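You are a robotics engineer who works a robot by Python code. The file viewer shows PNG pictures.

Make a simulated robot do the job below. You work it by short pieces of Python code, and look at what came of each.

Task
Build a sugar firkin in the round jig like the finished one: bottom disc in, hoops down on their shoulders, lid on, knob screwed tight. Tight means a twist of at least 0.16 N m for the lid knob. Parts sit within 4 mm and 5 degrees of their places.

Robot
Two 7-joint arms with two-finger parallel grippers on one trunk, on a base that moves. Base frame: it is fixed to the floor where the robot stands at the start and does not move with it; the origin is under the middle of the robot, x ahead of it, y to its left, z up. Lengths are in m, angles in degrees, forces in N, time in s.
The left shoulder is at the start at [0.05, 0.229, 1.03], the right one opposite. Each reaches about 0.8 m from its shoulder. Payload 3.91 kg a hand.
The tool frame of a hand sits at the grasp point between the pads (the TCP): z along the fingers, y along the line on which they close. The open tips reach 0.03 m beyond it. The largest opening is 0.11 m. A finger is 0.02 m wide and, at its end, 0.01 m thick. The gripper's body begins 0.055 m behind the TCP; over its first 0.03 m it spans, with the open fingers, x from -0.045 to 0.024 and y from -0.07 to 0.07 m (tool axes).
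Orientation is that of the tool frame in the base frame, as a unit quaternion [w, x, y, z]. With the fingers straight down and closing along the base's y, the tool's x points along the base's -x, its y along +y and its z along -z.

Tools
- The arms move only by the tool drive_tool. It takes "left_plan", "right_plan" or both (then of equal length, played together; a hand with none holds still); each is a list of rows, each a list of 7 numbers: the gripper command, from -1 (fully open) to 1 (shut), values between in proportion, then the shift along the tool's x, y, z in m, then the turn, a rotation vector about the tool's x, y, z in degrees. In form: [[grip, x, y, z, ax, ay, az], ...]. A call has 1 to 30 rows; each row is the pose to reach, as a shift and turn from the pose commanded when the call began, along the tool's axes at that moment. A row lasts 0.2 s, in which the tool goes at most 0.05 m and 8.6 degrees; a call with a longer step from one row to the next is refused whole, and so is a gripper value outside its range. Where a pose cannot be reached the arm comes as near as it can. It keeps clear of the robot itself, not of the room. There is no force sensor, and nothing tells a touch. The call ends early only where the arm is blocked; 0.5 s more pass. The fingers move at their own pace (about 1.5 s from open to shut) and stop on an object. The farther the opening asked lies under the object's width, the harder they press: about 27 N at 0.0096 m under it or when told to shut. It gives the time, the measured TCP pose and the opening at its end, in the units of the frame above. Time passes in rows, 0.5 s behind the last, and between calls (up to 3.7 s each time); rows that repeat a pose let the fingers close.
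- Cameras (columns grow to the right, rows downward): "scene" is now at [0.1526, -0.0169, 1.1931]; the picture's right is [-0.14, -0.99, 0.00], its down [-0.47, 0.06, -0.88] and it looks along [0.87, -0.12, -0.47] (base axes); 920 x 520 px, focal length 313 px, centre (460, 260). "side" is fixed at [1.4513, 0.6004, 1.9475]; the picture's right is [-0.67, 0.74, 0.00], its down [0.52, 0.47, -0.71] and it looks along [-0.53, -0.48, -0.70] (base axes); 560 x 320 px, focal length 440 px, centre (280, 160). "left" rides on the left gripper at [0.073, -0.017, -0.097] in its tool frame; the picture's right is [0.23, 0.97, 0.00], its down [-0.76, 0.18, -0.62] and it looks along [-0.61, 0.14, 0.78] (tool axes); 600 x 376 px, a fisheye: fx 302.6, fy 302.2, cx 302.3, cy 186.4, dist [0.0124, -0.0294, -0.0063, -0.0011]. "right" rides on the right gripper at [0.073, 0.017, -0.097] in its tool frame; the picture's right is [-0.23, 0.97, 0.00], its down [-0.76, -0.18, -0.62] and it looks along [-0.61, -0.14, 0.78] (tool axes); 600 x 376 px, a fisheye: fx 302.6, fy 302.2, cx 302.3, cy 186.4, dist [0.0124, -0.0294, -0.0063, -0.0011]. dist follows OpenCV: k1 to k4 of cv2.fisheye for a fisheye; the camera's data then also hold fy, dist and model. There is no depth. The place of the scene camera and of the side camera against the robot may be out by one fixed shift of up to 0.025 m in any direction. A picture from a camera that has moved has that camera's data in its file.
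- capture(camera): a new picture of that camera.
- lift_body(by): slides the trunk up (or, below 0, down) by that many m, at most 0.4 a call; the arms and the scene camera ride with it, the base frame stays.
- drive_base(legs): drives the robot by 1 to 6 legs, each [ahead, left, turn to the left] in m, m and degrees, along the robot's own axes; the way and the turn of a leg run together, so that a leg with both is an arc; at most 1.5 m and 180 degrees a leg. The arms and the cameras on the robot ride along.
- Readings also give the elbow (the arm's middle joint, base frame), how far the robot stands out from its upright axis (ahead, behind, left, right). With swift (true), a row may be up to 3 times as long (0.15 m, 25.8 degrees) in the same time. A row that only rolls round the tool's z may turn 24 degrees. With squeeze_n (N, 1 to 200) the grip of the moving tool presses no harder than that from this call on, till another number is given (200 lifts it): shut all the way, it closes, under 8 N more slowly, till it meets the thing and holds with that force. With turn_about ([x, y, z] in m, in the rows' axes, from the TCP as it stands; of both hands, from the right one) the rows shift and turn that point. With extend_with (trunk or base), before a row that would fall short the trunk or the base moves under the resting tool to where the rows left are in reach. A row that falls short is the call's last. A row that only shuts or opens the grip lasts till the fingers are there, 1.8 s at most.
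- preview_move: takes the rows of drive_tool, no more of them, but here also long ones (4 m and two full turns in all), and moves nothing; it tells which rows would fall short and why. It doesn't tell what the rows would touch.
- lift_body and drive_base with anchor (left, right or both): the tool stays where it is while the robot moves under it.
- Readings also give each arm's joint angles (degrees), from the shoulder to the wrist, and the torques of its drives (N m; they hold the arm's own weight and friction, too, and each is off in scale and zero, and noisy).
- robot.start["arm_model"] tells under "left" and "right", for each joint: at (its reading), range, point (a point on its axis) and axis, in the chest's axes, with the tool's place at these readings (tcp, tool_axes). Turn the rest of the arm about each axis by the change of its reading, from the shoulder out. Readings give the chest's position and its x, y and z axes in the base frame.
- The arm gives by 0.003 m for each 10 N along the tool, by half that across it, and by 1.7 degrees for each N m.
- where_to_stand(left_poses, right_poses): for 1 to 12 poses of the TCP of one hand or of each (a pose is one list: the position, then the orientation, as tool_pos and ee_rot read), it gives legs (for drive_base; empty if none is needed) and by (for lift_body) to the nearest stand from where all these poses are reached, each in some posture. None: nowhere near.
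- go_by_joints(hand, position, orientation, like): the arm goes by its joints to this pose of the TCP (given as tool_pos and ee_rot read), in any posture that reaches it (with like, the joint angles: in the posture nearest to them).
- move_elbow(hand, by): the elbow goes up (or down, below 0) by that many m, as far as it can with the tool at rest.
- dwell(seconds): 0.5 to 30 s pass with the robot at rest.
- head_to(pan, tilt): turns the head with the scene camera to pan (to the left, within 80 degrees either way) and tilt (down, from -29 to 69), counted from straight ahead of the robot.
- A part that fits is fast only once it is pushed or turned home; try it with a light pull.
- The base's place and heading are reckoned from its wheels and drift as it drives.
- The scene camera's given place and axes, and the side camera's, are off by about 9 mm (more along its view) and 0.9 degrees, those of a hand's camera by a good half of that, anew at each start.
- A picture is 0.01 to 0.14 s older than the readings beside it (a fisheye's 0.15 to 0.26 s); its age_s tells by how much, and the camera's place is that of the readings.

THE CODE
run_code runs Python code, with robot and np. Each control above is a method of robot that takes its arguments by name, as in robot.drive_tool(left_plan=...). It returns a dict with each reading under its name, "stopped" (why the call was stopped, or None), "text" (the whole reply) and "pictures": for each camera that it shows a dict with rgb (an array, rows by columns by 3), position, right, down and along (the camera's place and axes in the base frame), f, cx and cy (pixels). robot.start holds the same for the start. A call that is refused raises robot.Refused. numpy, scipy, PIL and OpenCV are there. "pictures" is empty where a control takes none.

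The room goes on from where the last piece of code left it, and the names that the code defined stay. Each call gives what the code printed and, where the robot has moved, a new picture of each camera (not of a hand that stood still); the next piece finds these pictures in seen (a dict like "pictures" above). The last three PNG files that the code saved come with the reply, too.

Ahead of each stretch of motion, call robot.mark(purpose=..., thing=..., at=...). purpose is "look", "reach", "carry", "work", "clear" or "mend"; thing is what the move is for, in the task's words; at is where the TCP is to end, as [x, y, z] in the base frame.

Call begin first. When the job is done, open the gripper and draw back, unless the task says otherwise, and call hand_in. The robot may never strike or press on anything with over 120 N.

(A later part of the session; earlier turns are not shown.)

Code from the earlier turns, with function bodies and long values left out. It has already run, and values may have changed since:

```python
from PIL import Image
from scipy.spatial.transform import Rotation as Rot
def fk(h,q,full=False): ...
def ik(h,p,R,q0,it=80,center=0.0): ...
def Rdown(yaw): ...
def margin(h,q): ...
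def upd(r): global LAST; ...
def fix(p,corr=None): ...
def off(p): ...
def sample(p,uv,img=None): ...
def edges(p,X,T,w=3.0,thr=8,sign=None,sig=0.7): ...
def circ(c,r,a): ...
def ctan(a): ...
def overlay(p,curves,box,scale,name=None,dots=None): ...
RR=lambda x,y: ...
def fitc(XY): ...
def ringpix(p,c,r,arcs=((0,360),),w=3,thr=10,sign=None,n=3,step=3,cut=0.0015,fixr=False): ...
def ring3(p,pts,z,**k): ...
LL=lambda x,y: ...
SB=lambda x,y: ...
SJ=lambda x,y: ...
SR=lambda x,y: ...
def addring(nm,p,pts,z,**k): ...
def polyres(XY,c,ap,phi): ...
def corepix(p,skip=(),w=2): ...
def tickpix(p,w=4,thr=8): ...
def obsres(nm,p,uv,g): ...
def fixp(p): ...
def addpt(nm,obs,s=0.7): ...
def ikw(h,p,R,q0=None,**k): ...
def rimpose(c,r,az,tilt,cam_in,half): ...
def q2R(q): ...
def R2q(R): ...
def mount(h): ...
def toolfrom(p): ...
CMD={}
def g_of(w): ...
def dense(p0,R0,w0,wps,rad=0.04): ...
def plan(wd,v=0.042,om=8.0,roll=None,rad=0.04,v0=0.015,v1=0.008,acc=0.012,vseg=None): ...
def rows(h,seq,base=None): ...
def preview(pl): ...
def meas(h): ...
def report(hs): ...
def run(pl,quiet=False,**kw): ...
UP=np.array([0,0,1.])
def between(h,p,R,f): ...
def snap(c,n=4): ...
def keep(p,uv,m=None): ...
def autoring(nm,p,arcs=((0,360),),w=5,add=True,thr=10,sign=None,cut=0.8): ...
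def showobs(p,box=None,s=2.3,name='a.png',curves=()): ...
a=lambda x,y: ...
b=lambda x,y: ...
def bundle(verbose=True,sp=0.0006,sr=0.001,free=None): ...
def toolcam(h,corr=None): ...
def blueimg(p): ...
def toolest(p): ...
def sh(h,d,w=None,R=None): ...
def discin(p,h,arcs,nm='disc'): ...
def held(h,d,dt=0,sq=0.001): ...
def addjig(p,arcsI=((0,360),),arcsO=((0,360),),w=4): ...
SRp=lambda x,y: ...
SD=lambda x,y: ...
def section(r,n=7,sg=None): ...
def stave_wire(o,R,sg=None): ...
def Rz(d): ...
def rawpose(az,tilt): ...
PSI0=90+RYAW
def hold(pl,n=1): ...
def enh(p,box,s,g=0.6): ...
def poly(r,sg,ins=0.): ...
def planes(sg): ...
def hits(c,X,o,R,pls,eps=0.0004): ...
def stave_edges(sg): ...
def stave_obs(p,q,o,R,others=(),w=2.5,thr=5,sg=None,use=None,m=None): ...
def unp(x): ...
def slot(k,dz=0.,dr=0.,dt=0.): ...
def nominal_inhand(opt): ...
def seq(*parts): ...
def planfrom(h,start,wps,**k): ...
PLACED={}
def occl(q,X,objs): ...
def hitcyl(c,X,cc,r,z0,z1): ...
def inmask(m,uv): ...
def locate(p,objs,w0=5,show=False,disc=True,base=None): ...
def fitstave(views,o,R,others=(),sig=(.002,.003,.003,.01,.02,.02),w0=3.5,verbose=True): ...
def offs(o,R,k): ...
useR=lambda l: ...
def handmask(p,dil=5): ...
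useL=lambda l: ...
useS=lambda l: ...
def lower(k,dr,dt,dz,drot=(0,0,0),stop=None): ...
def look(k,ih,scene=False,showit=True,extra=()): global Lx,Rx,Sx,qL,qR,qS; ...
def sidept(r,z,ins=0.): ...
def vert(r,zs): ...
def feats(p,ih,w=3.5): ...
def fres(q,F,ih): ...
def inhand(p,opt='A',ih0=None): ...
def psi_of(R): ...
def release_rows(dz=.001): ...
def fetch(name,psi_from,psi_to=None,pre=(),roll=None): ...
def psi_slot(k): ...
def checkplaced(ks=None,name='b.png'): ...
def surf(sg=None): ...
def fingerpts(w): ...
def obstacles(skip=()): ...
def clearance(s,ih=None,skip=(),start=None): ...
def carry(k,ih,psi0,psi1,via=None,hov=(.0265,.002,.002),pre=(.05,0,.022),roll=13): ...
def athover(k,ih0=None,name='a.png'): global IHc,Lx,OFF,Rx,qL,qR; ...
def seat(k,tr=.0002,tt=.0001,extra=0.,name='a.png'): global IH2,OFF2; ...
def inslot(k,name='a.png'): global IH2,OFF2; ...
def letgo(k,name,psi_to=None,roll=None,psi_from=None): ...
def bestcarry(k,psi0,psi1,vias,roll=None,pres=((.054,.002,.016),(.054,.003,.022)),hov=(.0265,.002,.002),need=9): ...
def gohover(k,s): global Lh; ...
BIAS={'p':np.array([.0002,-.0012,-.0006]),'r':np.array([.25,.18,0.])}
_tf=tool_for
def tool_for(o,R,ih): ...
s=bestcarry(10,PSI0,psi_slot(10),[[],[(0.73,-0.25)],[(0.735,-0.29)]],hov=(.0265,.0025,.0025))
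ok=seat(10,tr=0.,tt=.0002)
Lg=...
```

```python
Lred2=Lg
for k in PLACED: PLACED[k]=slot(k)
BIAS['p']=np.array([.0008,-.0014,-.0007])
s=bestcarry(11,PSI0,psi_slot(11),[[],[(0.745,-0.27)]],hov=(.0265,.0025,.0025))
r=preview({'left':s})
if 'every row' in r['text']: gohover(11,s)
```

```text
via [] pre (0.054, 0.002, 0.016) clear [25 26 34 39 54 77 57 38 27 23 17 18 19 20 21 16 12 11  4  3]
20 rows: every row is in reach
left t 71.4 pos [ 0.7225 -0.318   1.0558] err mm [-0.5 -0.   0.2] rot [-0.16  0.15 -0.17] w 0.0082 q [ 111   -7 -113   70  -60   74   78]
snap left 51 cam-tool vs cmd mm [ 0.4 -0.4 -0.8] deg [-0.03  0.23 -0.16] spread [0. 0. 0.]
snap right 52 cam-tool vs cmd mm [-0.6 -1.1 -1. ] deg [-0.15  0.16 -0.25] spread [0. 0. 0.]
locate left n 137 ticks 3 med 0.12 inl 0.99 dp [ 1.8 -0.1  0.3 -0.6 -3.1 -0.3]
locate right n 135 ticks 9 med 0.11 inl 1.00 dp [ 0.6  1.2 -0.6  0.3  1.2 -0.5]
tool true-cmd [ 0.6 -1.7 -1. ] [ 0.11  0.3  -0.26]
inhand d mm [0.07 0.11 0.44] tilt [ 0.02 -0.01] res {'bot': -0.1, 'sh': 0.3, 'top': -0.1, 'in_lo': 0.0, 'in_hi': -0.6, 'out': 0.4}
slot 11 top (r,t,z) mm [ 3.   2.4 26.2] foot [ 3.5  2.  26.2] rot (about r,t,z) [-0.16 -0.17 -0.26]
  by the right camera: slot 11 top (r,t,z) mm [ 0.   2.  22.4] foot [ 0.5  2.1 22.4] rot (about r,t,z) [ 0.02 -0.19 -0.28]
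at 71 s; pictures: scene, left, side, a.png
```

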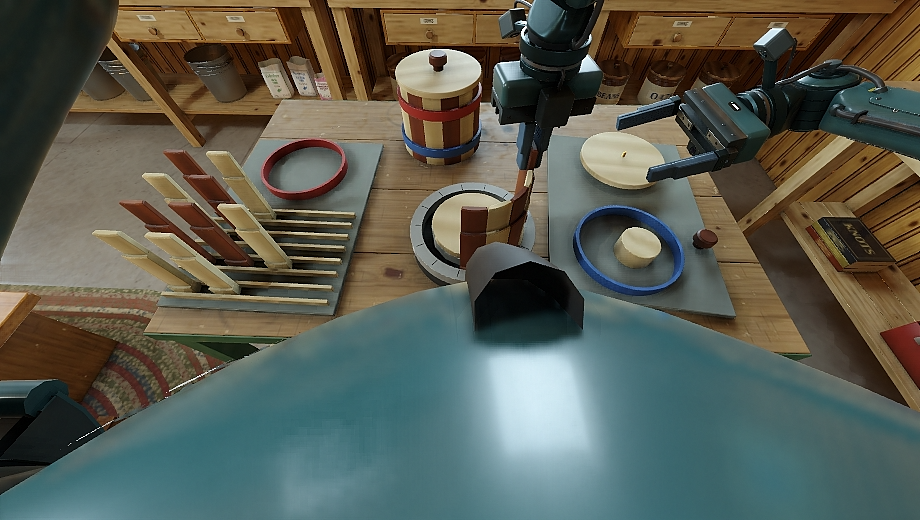

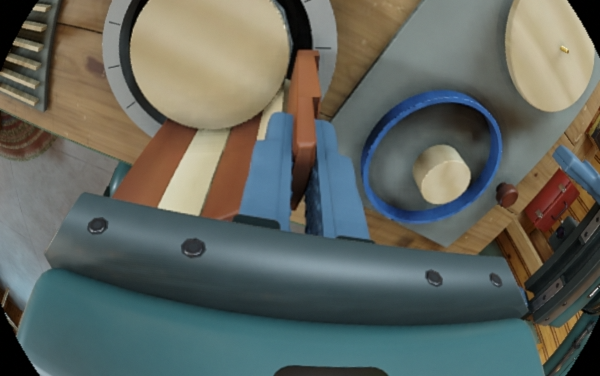

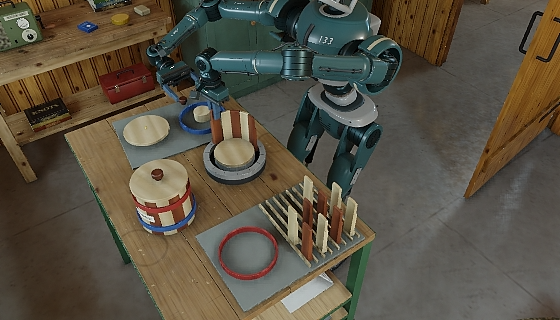

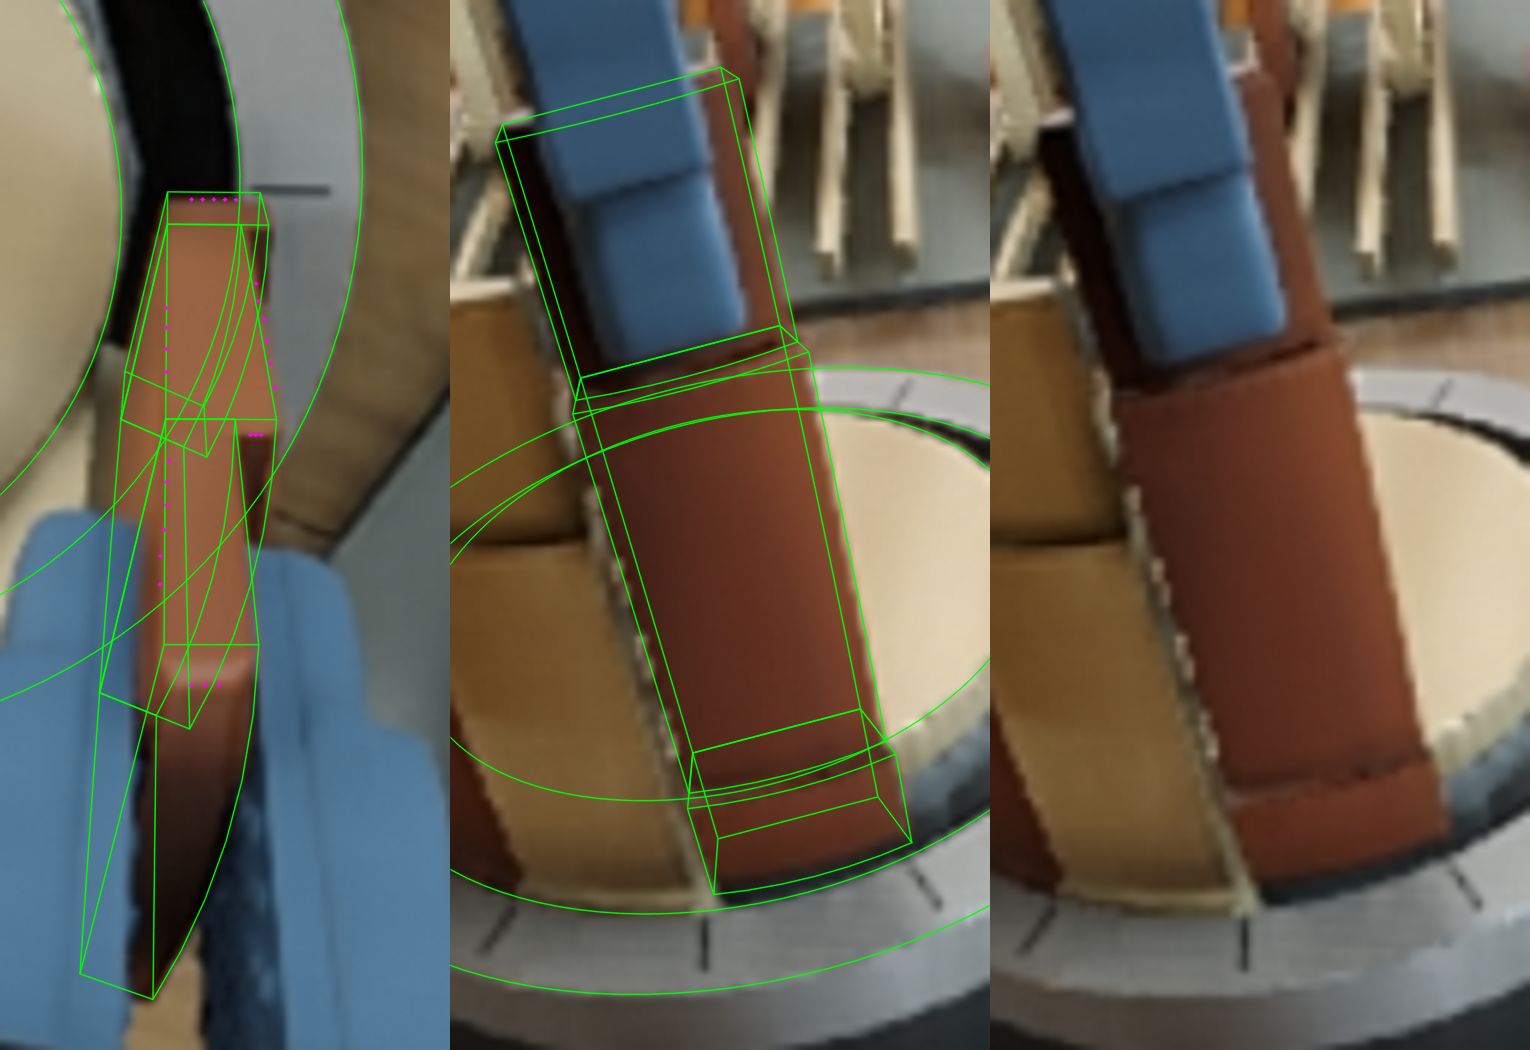

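```python
def checkplaced(ks,name='b.png'):
    global Sx,Rx2
    Rx2=snap('right',6); Sx=snap('scene',3); objs=list(PLACED.values()); qR=locate(Rx2,objs); qS=locate(Sx,objs)
    for k in ks:
        oth=[v for j,v in PLACED.items() if j!=k]
        o,R,d=fitstave([(Rx2,qR,.5,lambda l:l[0]=='v' and l[1]!='0' or l.startswith('top')),(Sx,qS,.4,lambda l:l[0]=='v' and l[1]!='0' or l.startswith('top'))],*PLACED[k],oth,w0=2.5,sig=(.003,.003,.001,.01,.01,.005),verbose=False)
        offs(o,R,k)
    cur=[stave_wire(*PLACED[k])[-5] for k in PLACED]
    Image.fromarray(np.hstack([overlay(qR,cur,(205,0,425,190),4),overlay(qS,cur,(395,110,555,290),4.2223)[:760]])).save(name)
ok=seat(11,tr=0.,tt=0.); print(ok)
if ok:
    letgo(11,'B2'); checkplaced([10,11]); Lg=snap('left',6); IHc=inhand(Lg)
    s=bestcarry(12,PSI0,psi_slot(12),[[],[(0.76,-0.25)]],hov=(.0265,.0025,.0025)); r=preview({'left':s})
```

```text
left t 73.3 pos [ 0.721  -0.3151  1.0299] err mm [ 0.2 -0.4  0.5] rot [ 0.07  0.04 -0.06] w 0.0082 q [ 109   -7 -115   72  -62   71   80]
snap left 53 cam-tool vs cmd mm [ 0.  -0.3 -0.5] deg [-0.15  0.24 -0.23] spread [0. 0. 0.]
snap right 54 cam-tool vs cmd mm [-0.6 -1.2 -0.9] deg [-0.15  0.15 -0.25] spread [0. 0. 0.]
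locate left n 146 ticks 4 med 0.12 inl 0.99 dp [ 1.  -0.9  0.4 -0.4 -3.9 -1.8]
locate right n 136 ticks 9 med 0.12 inl 1.00 dp [ 0.8  1.2 -0.7  0.1  1.1 -0.4]
tool true-cmd [ 0.6 -0.8 -1.4] [ 0.08  0.32 -0.29]
slip px {'bot': 0.1, 'sh': 0.0, 'top': -0.1, 'in_lo': 0.3, 'in_hi': -0.1, 'out': -0.0}
slot 11 top (r,t,z) mm [-1.3  0.3 -0.3] foot [-0.7 -0.2 -0.3] rot (about r,t,z) [-0.18 -0.2  -0.29]
True
fetch clearance [ 10  10  16  25  42  54  52  61  81 103 129 148 122  97  73  49  43  43  42  42  41]
left t 78.8 pos [0.7267 0.091  1.0123] err mm [-0.6  0.4  0.3] rot [ 0.39 -0.13 -0.01] w 0.0082 q [ 111   68 -117  116  -87   80  -48]
snap right 55 cam-tool vs cmd mm [-0.5 -1.2 -0.9] deg [-0.15  0.15 -0.26] spread [0. 0. 0.]
locate right n 134 ticks 9 med 0.11 inl 0.99 dp [ 0.3  1.2 -0.1  0.7  2.1  0.4]
locate scene n 219 ticks 9 med 0.10 inl 1.00 dp [-0.4  0.3 -0.   0.3  0.6  0.1]
slot 10 top (r,t,z) mm [ 1.  -0.5  0. ] foot [ 2.2 -0.9  0. ] rot (about r,t,z) [-0.15 -0.47  1.62]
slot 11 top (r,t,z) mm [ 1.2 -0.7  0.7] foot [-2.  -0.2  0.7] rot (about r,t,z) [0.18 1.23 0.13]
snap left 57 cam-tool vs cmd mm [ 0.2 -1.6  0.4] deg [ 0.39 -0.15 -0.01] spread [0. 0. 0.]
inhand d mm [-0.45  0.03  0.08] tilt [0.   0.15] res {'bot': -0.1, 'sh': 0.1, 'top': -0.0, 'in_lo': -0.7, 'in_hi': -0.0, 'out': 0.9}
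via [] pre (0.054, 0.002, 0.016) clear [ 30  32  46  73 100 109  85  69  52  37  28  28  19  18  18  19  20  21  21  16  15  12   4   3]
24 rows: every row is in reach
at 79 s; pictures: scene, left, side, a.png, b.png
```

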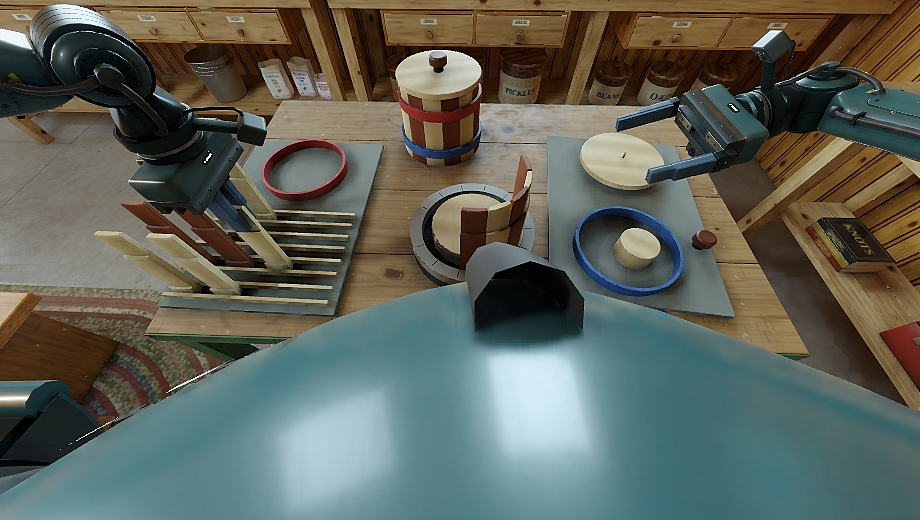

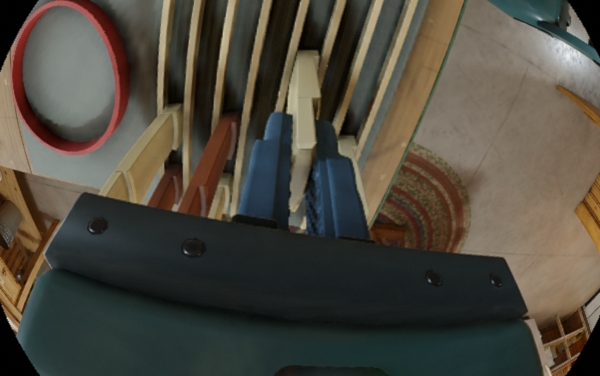

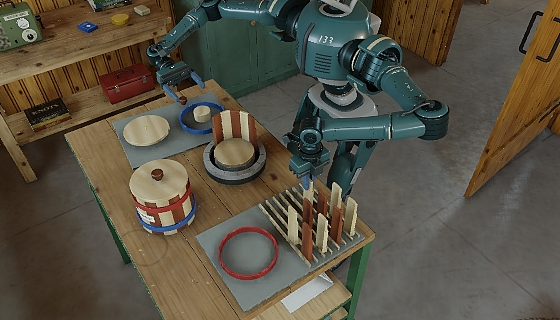

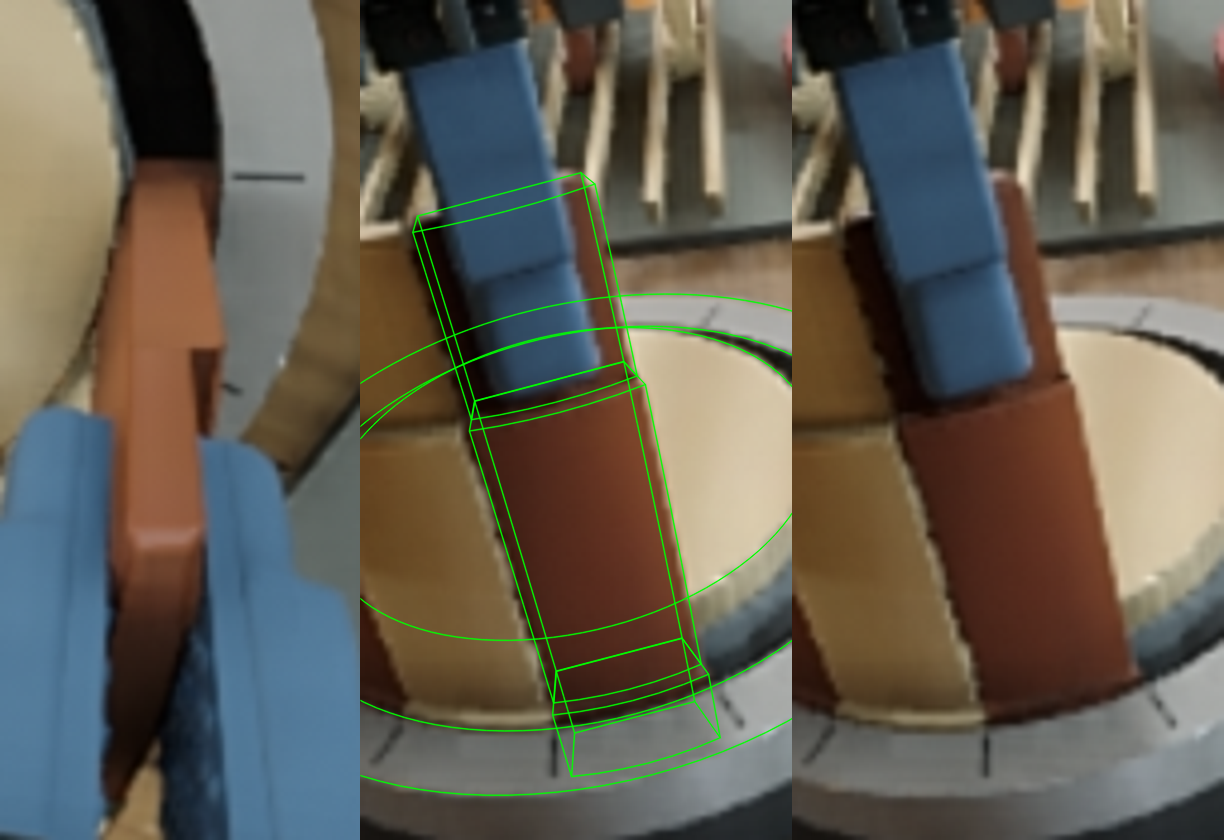

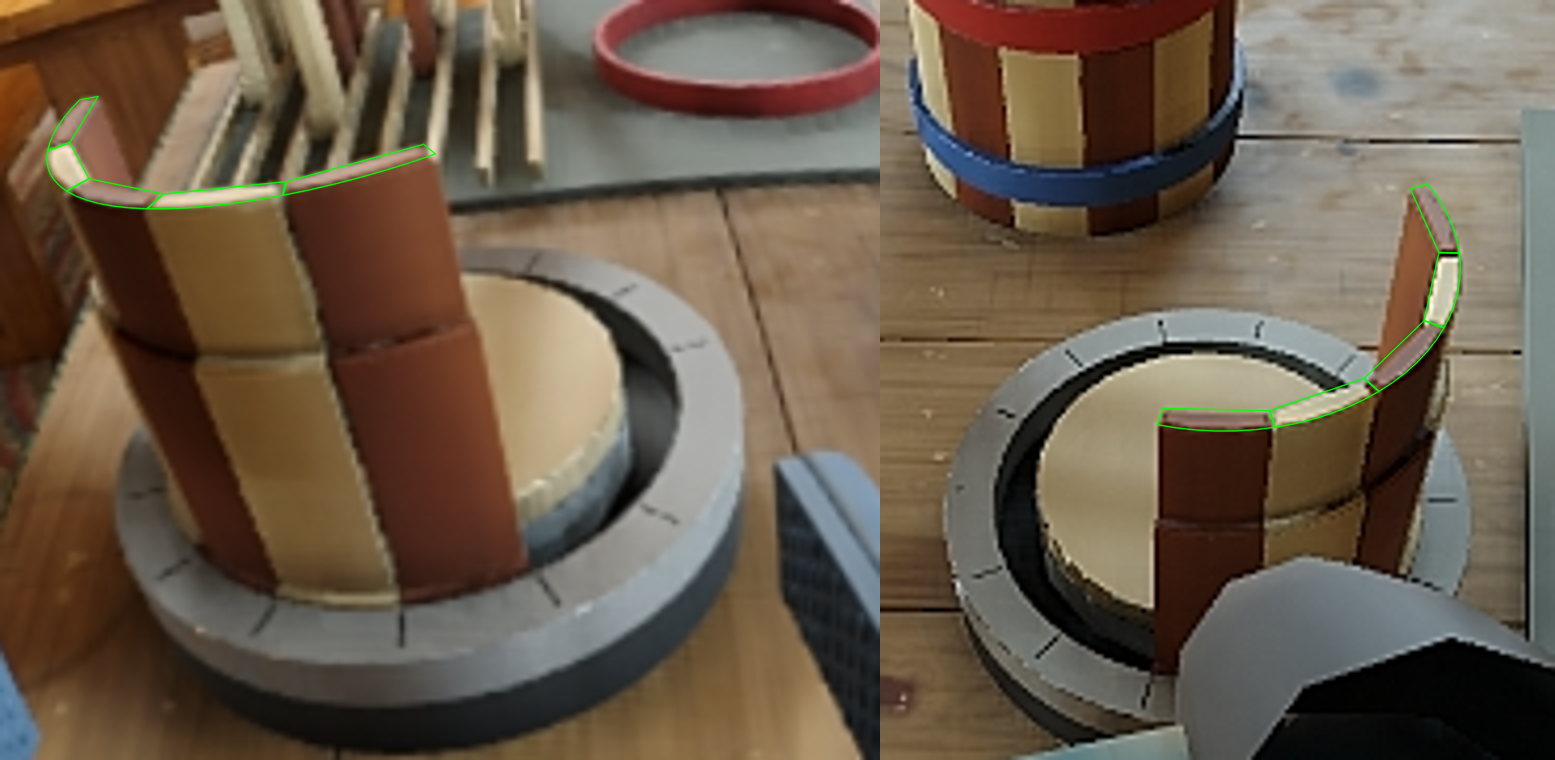

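```python
gohover(12,s)
```

```text
left t 84.2 pos [ 0.7575 -0.3094  1.0543] err mm [ 0.9 -0.4 -0.9] rot [ 0.01 -0.14 -0.01] w 0.0082 q [ 110   -7 -116   64  -59   75   98]
snap left 58 cam-tool vs cmd mm [ 0.5 -0.1 -0.6] deg [ 0.01 -0.12 -0.05] spread [0. 0. 0.]
snap right 59 cam-tool vs cmd mm [-0.5 -1.2 -1. ] deg [-0.15  0.15 -0.25] spread [0. 0. 0.]
locate left n 108 ticks 2 med 0.15 inl 0.98 dp [ 0.6 -0.2  0.6 -0.2 -1.2 -1.1]
locate right n 71 ticks 7 med 0.11 inl 1.00 dp [ 0.6  0.9 -0.7 -0.3  1.1 -0.4]
tool true-cmd [ 0.6 -0.6 -1.1] [ 0.08 -0.05 -0.04]
inhand d mm [-0.39 -0.05 -0.18] tilt [0.03 0.17] res {'bot': -0.1, 'sh': 0.1, 'top': -0.0, 'in_lo': 0.1, 'in_hi': -0.1, 'out': 0.1}
slot 12 top (r,t,z) mm [ 1.6  2.7 26.3] foot [ 2.2  3.1 26.3] rot (about r,t,z) [ 0.16 -0.23 -0.04]
  by the right camera: slot 12 top (r,t,z) mm [ 4.6  0.9 26.4] foot [ 5.4  1.6 26.4] rot (about r,t,z) [ 0.28 -0.3  -0.1 ]
at 84 s; pictures: scene, left, side, a.png
```

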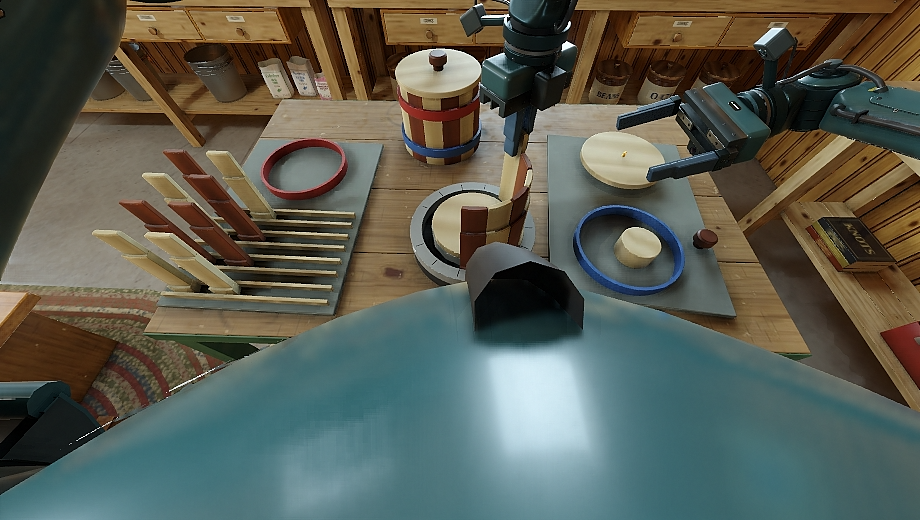

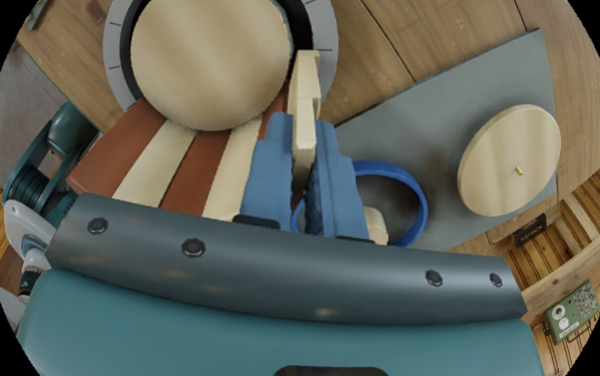

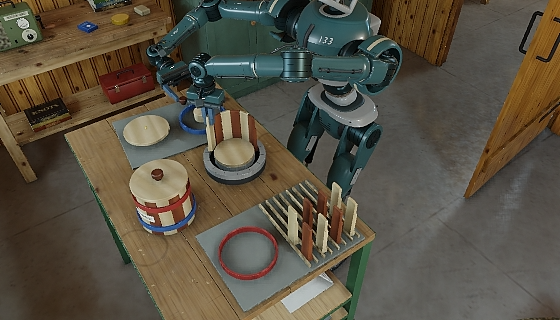

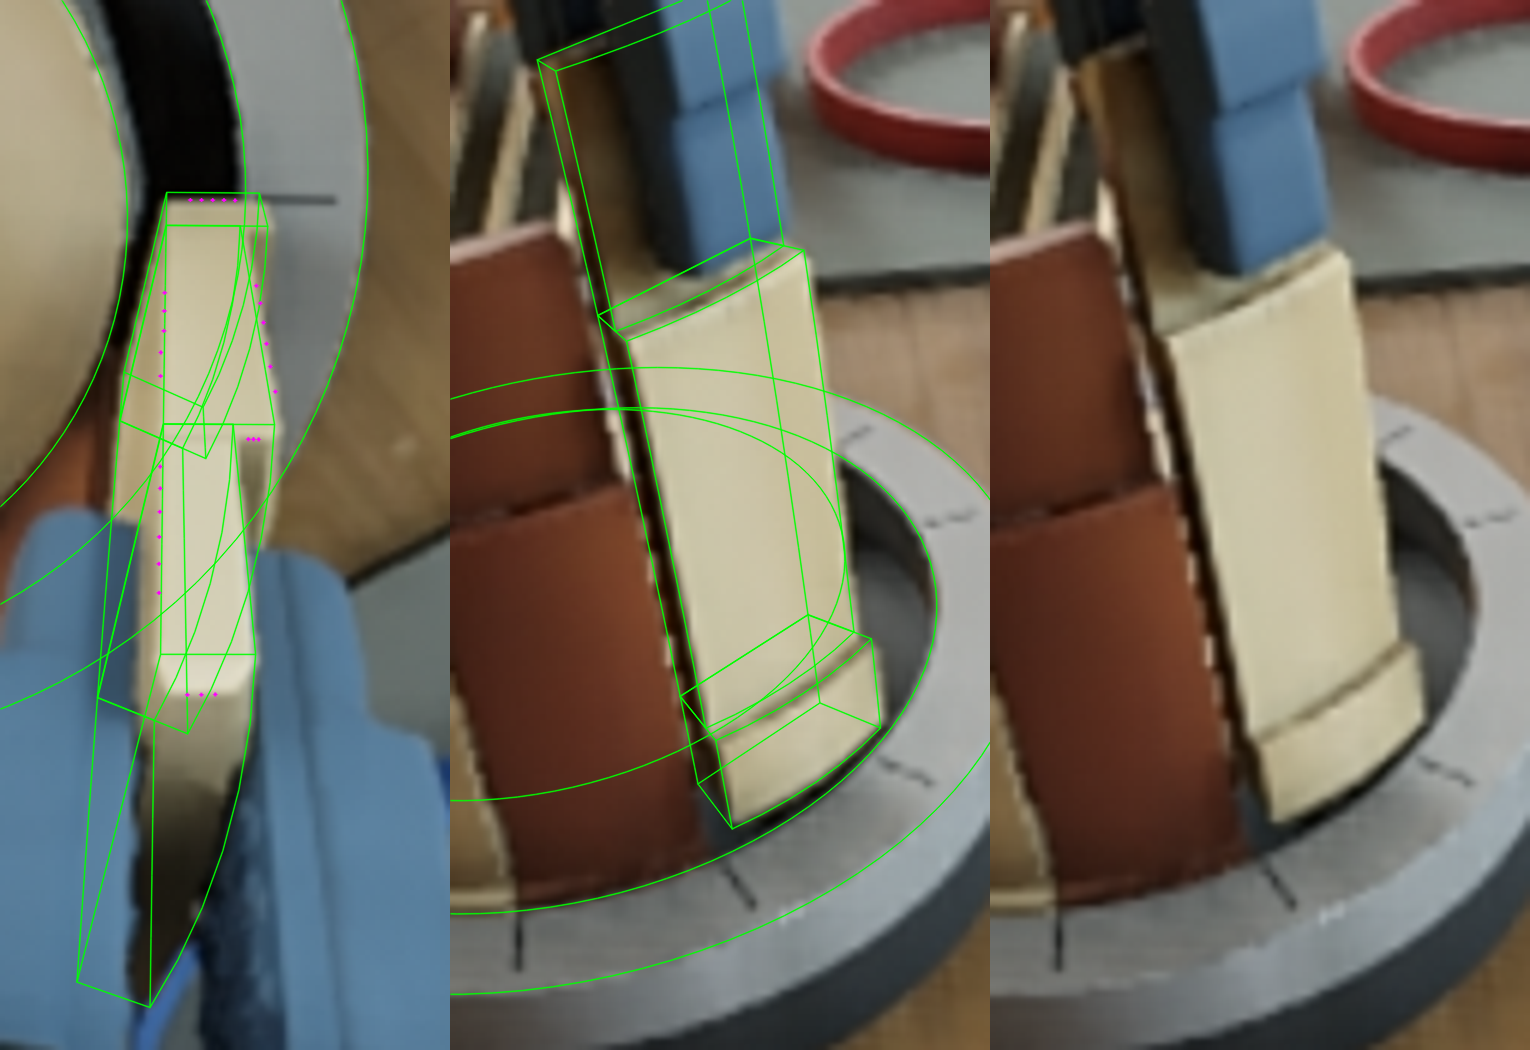

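```python
ok=seat(12,tr=.0003,tt=0.); print(ok)
if ok:
    letgo(12,'B1'); checkplaced([12]); Lg=snap('left',6); IHc=inhand(Lg)
    s=bestcarry(13,PSI0,psi_slot(13),[[],[(0.77,-0.2)]],hov=(.0265,.0025,.0025)); r=preview({'left':s})
    for k,ps in((0,psi_slot(14)),(1,psi_slot(15)),(2,psi_slot(2)),(2,psi_slot(16)),(3,psi_slot(3))):
        p,R=tool_for(*slot(k,.03),IHc); print(k,round(ps),end=' '); preview(plan({'left':[(CMD['left'][0]+.06*UP,None,None),((p+CMD['left'][0])/2+.03*UP,Rdown((PSI0+ps)/2),None),(p,Rdown(ps),None)]}))
```

```text
left t 86.0 pos [ 0.7548 -0.3096  1.0291] err mm [ 1.6 -0.8  0.2] rot [ 0.01 -0.14 -0.01] w 0.0082 q [ 108   -7 -117   66  -60   72   99]
snap left 60 cam-tool vs cmd mm [ 0.5 -0.4 -0.2] deg [-0.04 -0.02  0.02] spread [0. 0. 0.]
snap right 61 cam-tool vs cmd mm [-0.5 -1.2 -0.9] deg [-0.15  0.15 -0.25] spread [0. 0. 0.]
locate left n 110 ticks 3 med 0.10 inl 0.97 dp [ 0.9  0.  -0.2  0.3 -4.7 -1.4]
locate right n 84 ticks 8 med 0.11 inl 1.00 dp [ 0.6  1.  -0.6 -0.3  1.2 -0.3]
tool true-cmd [ 0.8 -0.5 -0.1] [ 0.18  0.13 -0.09]
slip px {'bot': 0.1, 'sh': -0.0, 'top': -0.0, 'in_lo': 0.7, 'in_hi': 0.0, 'out': 0.1}
slot 12 top (r,t,z) mm [-0.  -0.   1.1] foot [0.1 0.1 1.1] rot (about r,t,z) [ 0.04 -0.07 -0.09]
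True
fetch clearance [  9  10  17  28  44  69  85  86  96 113 134 150 125 100  76  55  39  35  30  22  15  15  15  24]
left t 92.2 pos [0.7429 0.1565 1.0129] err mm [-1.7 -0.4  0.9] rot [ 0.02  0.16 -0.01] w 0.0082 q [ 118   75 -124  110  -85   82  -61]
snap right 62 cam-tool vs cmd mm [-0.5 -1.2 -1. ] deg [-0.15  0.15 -0.25] spread [0. 0. 0.]
locate right n 86 ticks 8 med 0.08 inl 1.00 dp [ 0.3  0.8 -0.1 -0.2  2.   0.3]
locate scene n 213 ticks 9 med 0.08 inl 0.99 dp [-0.5  0.1 -0.3 -0.1  0.8 -0.5]
slot 12 top (r,t,z) mm [ 1.5 -0.3  0.3] foot [1.2 0.3 0.3] rot (about r,t,z) [0.22 0.13 0.11]
snap left 64 cam-tool vs cmd mm [-1.1 -1.2  0.4] deg [0.02 0.25 0.13] spread [0. 0. 0.]
inhand d mm [-0.28 -0.24  0.79] tilt [ 0.02 -0.35] res {'bot': 0.1, 'sh': nan, 'top': -0.1, 'in_lo': 0.5, 'in_hi': 0.1, 'out': -0.2}
via [] pre (0.054, 0.002, 0.016) clear [ 24  25  33  40  58  78  95 113 108  90  75  61  47  35  29  28  25  18  18  19  20  21  21  19  16  12   4   3]
28 rows: every row is in reach
0 257 27 rows: left hand would fall short: row 27 (row 27: joint 7 at its end (1 is at the shoulder); short by 0.001 m and 39.0 degrees; another posture of the arm reaches the last pose; with extend_with the robot looks for a place from which the rows are in reach)
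1 283 30 rows: left hand would fall short: row 26, 27, 28, 29, 30 (row 26: joint 7 at its end (1 is at the shoulder); short by 0.002 m and 31.0 degrees; another posture of the arm reaches the last pose; with extend_with the robot looks for a place from which the rows are in reach)
2 -51 20 rows: every row is in reach
2 309 33 rows: left hand would fall short: row 13, 14, 15 (row 13: joint 7 at its end (1 is at the shoulder); short by 0.003 m and 37.0 degrees; another posture of the arm reaches the last pose; with extend_with the robot looks for a place from which the rows are in reach)
3 -26 17 rows: every row is in reach
at 92 s; pictures: scene, left, side, a.png, b.png
```

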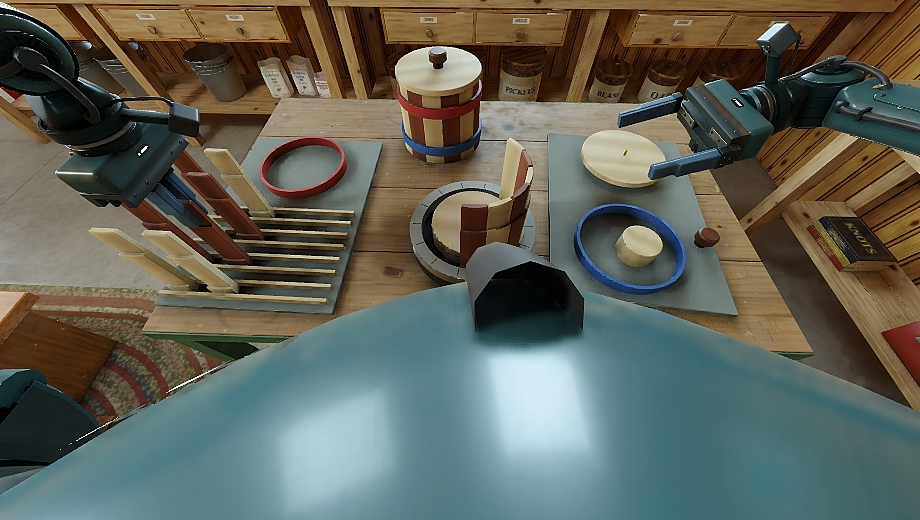

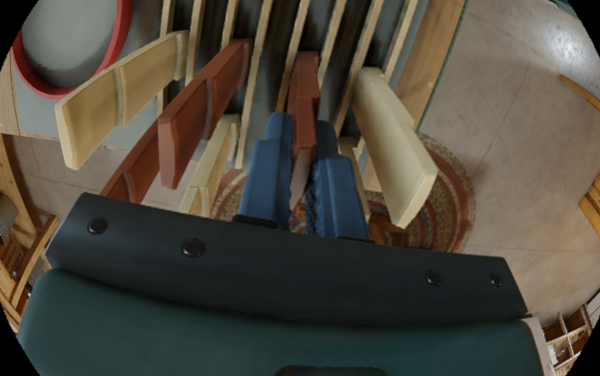

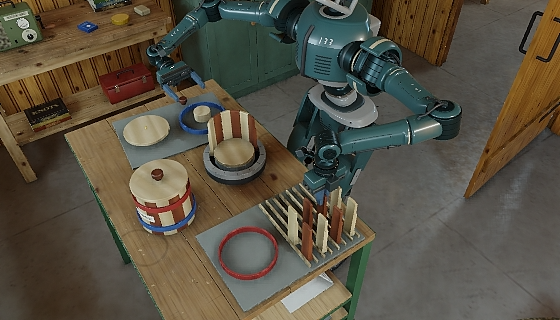

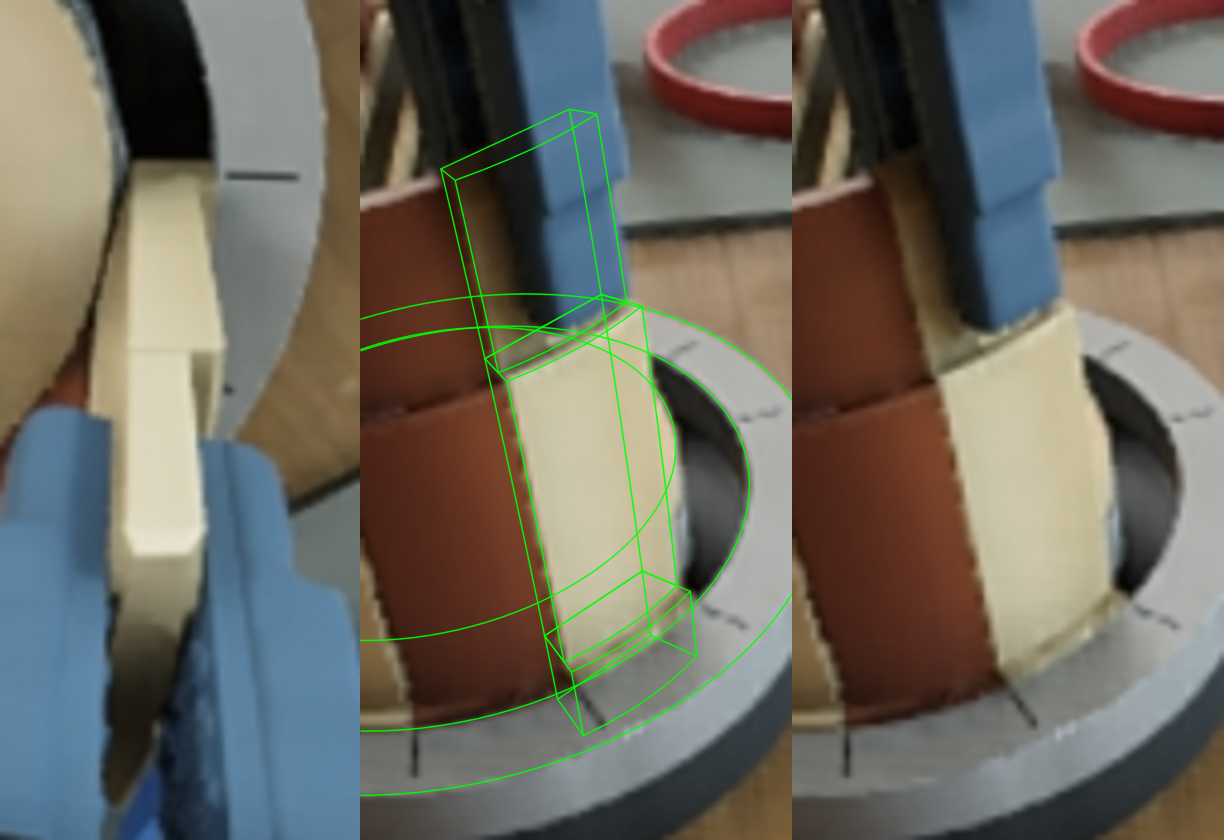

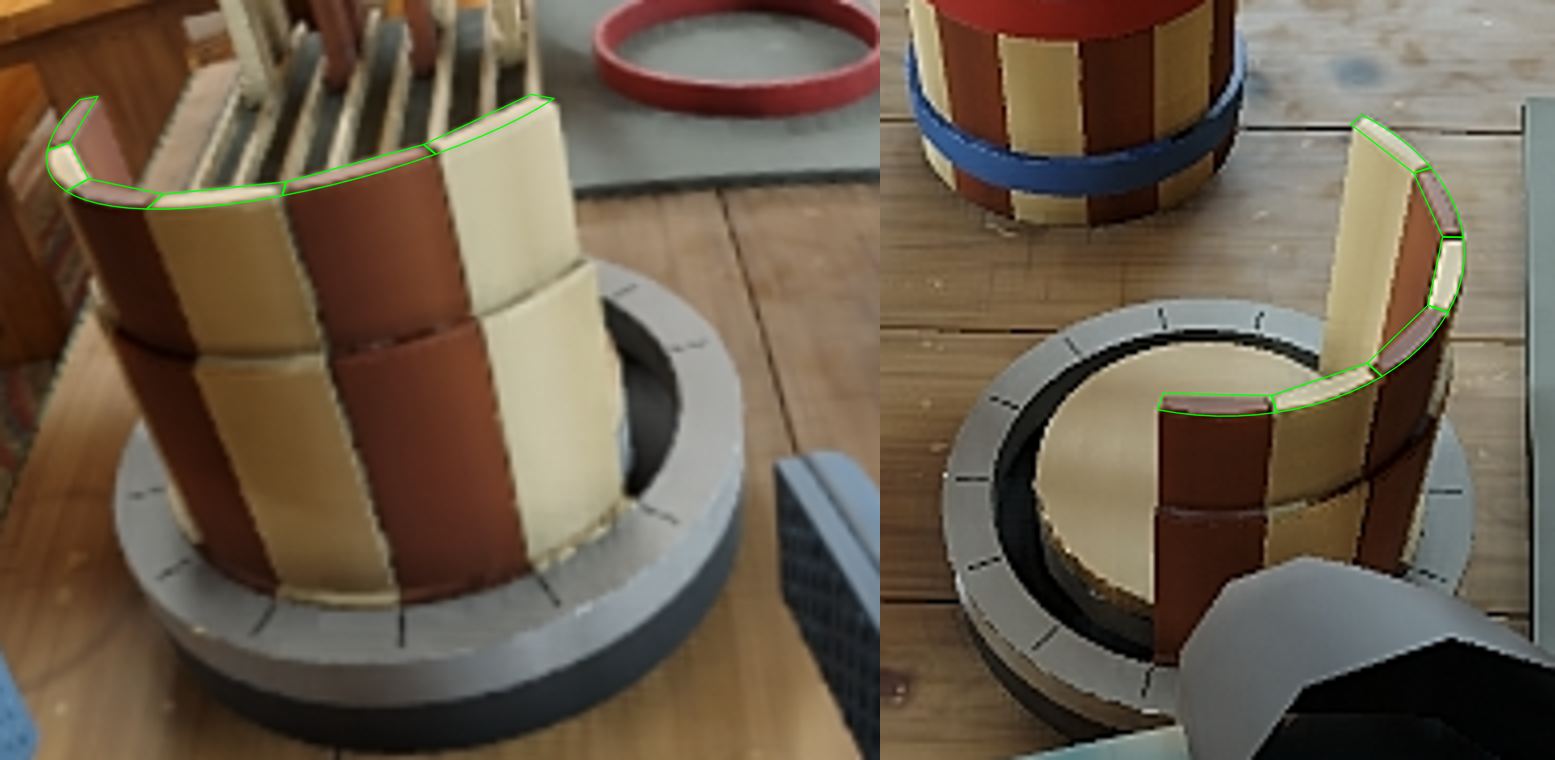

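```python
def rows(h,seq,base=None):
    p0,R0=CMD[h] if base is None else base; out=[]; prev=np.zeros(3)
    for p,R,w in seq:
        rv=np.degrees(Rot.from_matrix(R0.T@R).as_rotvec()); a=np.linalg.norm(rv)
        if a>1e-6: rv=min([rv/a*(a+360*k) for k in(-2,-1,0,1)],key=lambda v:np.linalg.norm(v-prev))
        prev=rv; out.append([g_of(w)]+[float(x) for x in R0.T@(p-p0)]+[float(x) for x in rv])
    return out
for k,ps in((0,psi_slot(14)),(1,psi_slot(15)),(1,psi_slot(1))):
    p,R=tool_for(*slot(k,.03),IHc); print(k,round(ps),end=' '); preview(plan({'left':[(CMD['left'][0]+.06*UP,None,None),((p+CMD['left'][0])/2+.03*UP,Rdown((PSI0+ps)/2),None),(p,Rdown(ps),None)]}))
BIAS['r']=np.array([.1,.05,0]); BIAS['p']=np.array([.0007,-.0007,-.0007])
s=bestcarry(13,PSI0,psi_slot(13),[[]],hov=(.0265,.0025,.0025))
gohover(13,s)
```

```text
0 257 27 rows: every row is in reach
1 283 30 rows: every row is in reach
1 -77 23 rows: left hand would fall short: row 21, 22, 23 (row 21: joint 7 at its end (1 is at the shoulder); short by 0.014 m and 6.0 degrees; another posture of the arm reaches the last pose; with extend_with the robot looks for a place from which the rows are in reach)
via [] pre (0.054, 0.002, 0.016) clear [ 24  25  33  40  58  78  95 113 108  90  75  60  47  35  29  28  25  18  18  19  20  21  21  19  16  12   4   3]
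left t 98.3 pos [ 0.7815 -0.2868  1.0541] err mm [-1.5  0.8 -1.8] rot [-0.02 -0.03 -0.01] w 0.0082 q [ 113   -6 -121   62  -54   74  118]
snap left 65 cam-tool vs cmd mm [ 0.2  0.1 -0.1] deg [-0.11 -0.09 -0.07] spread [0. 0. 0.]
snap right 66 cam-tool vs cmd mm [-0.5 -1.1 -0.9] deg [-0.15  0.15 -0.25] spread [0. 0. 0.]
locate left n 78 ticks 1 med 0.19 inl 0.99 dp [-0.2 -0.6  1.6  0.4 -1.2 -2. ]
locate right n 37 ticks 6 med 0.11 inl 1.00 dp [ 0.8  0.9 -0.3 -0.5  0.6 -1.1]
tool true-cmd [-0.3 -0.1 -1.7] [-0.03  0.02 -0.02]
inhand d mm [-0.22  0.03  0.78] tilt [ 0.   -0.34] res {'bot': 0.0, 'sh': nan, 'top': -0.1, 'in_lo': -0.2, 'in_hi': -0.1, 'out': 0.4}
slot 13 top (r,t,z) mm [ 1.6  2.4 25.5] foot [ 1.9  2.2 25.5] rot (about r,t,z) [-0.07 -0.12 -0.02]
  by the right camera: slot 13 top (r,t,z) mm [ 3.4 -0.5 24.9] foot [ 3.7 -0.7 24.9] rot (about r,t,z) [-0.09 -0.14  0.06]
at 98 s; pictures: scene, left, side, a.png
```

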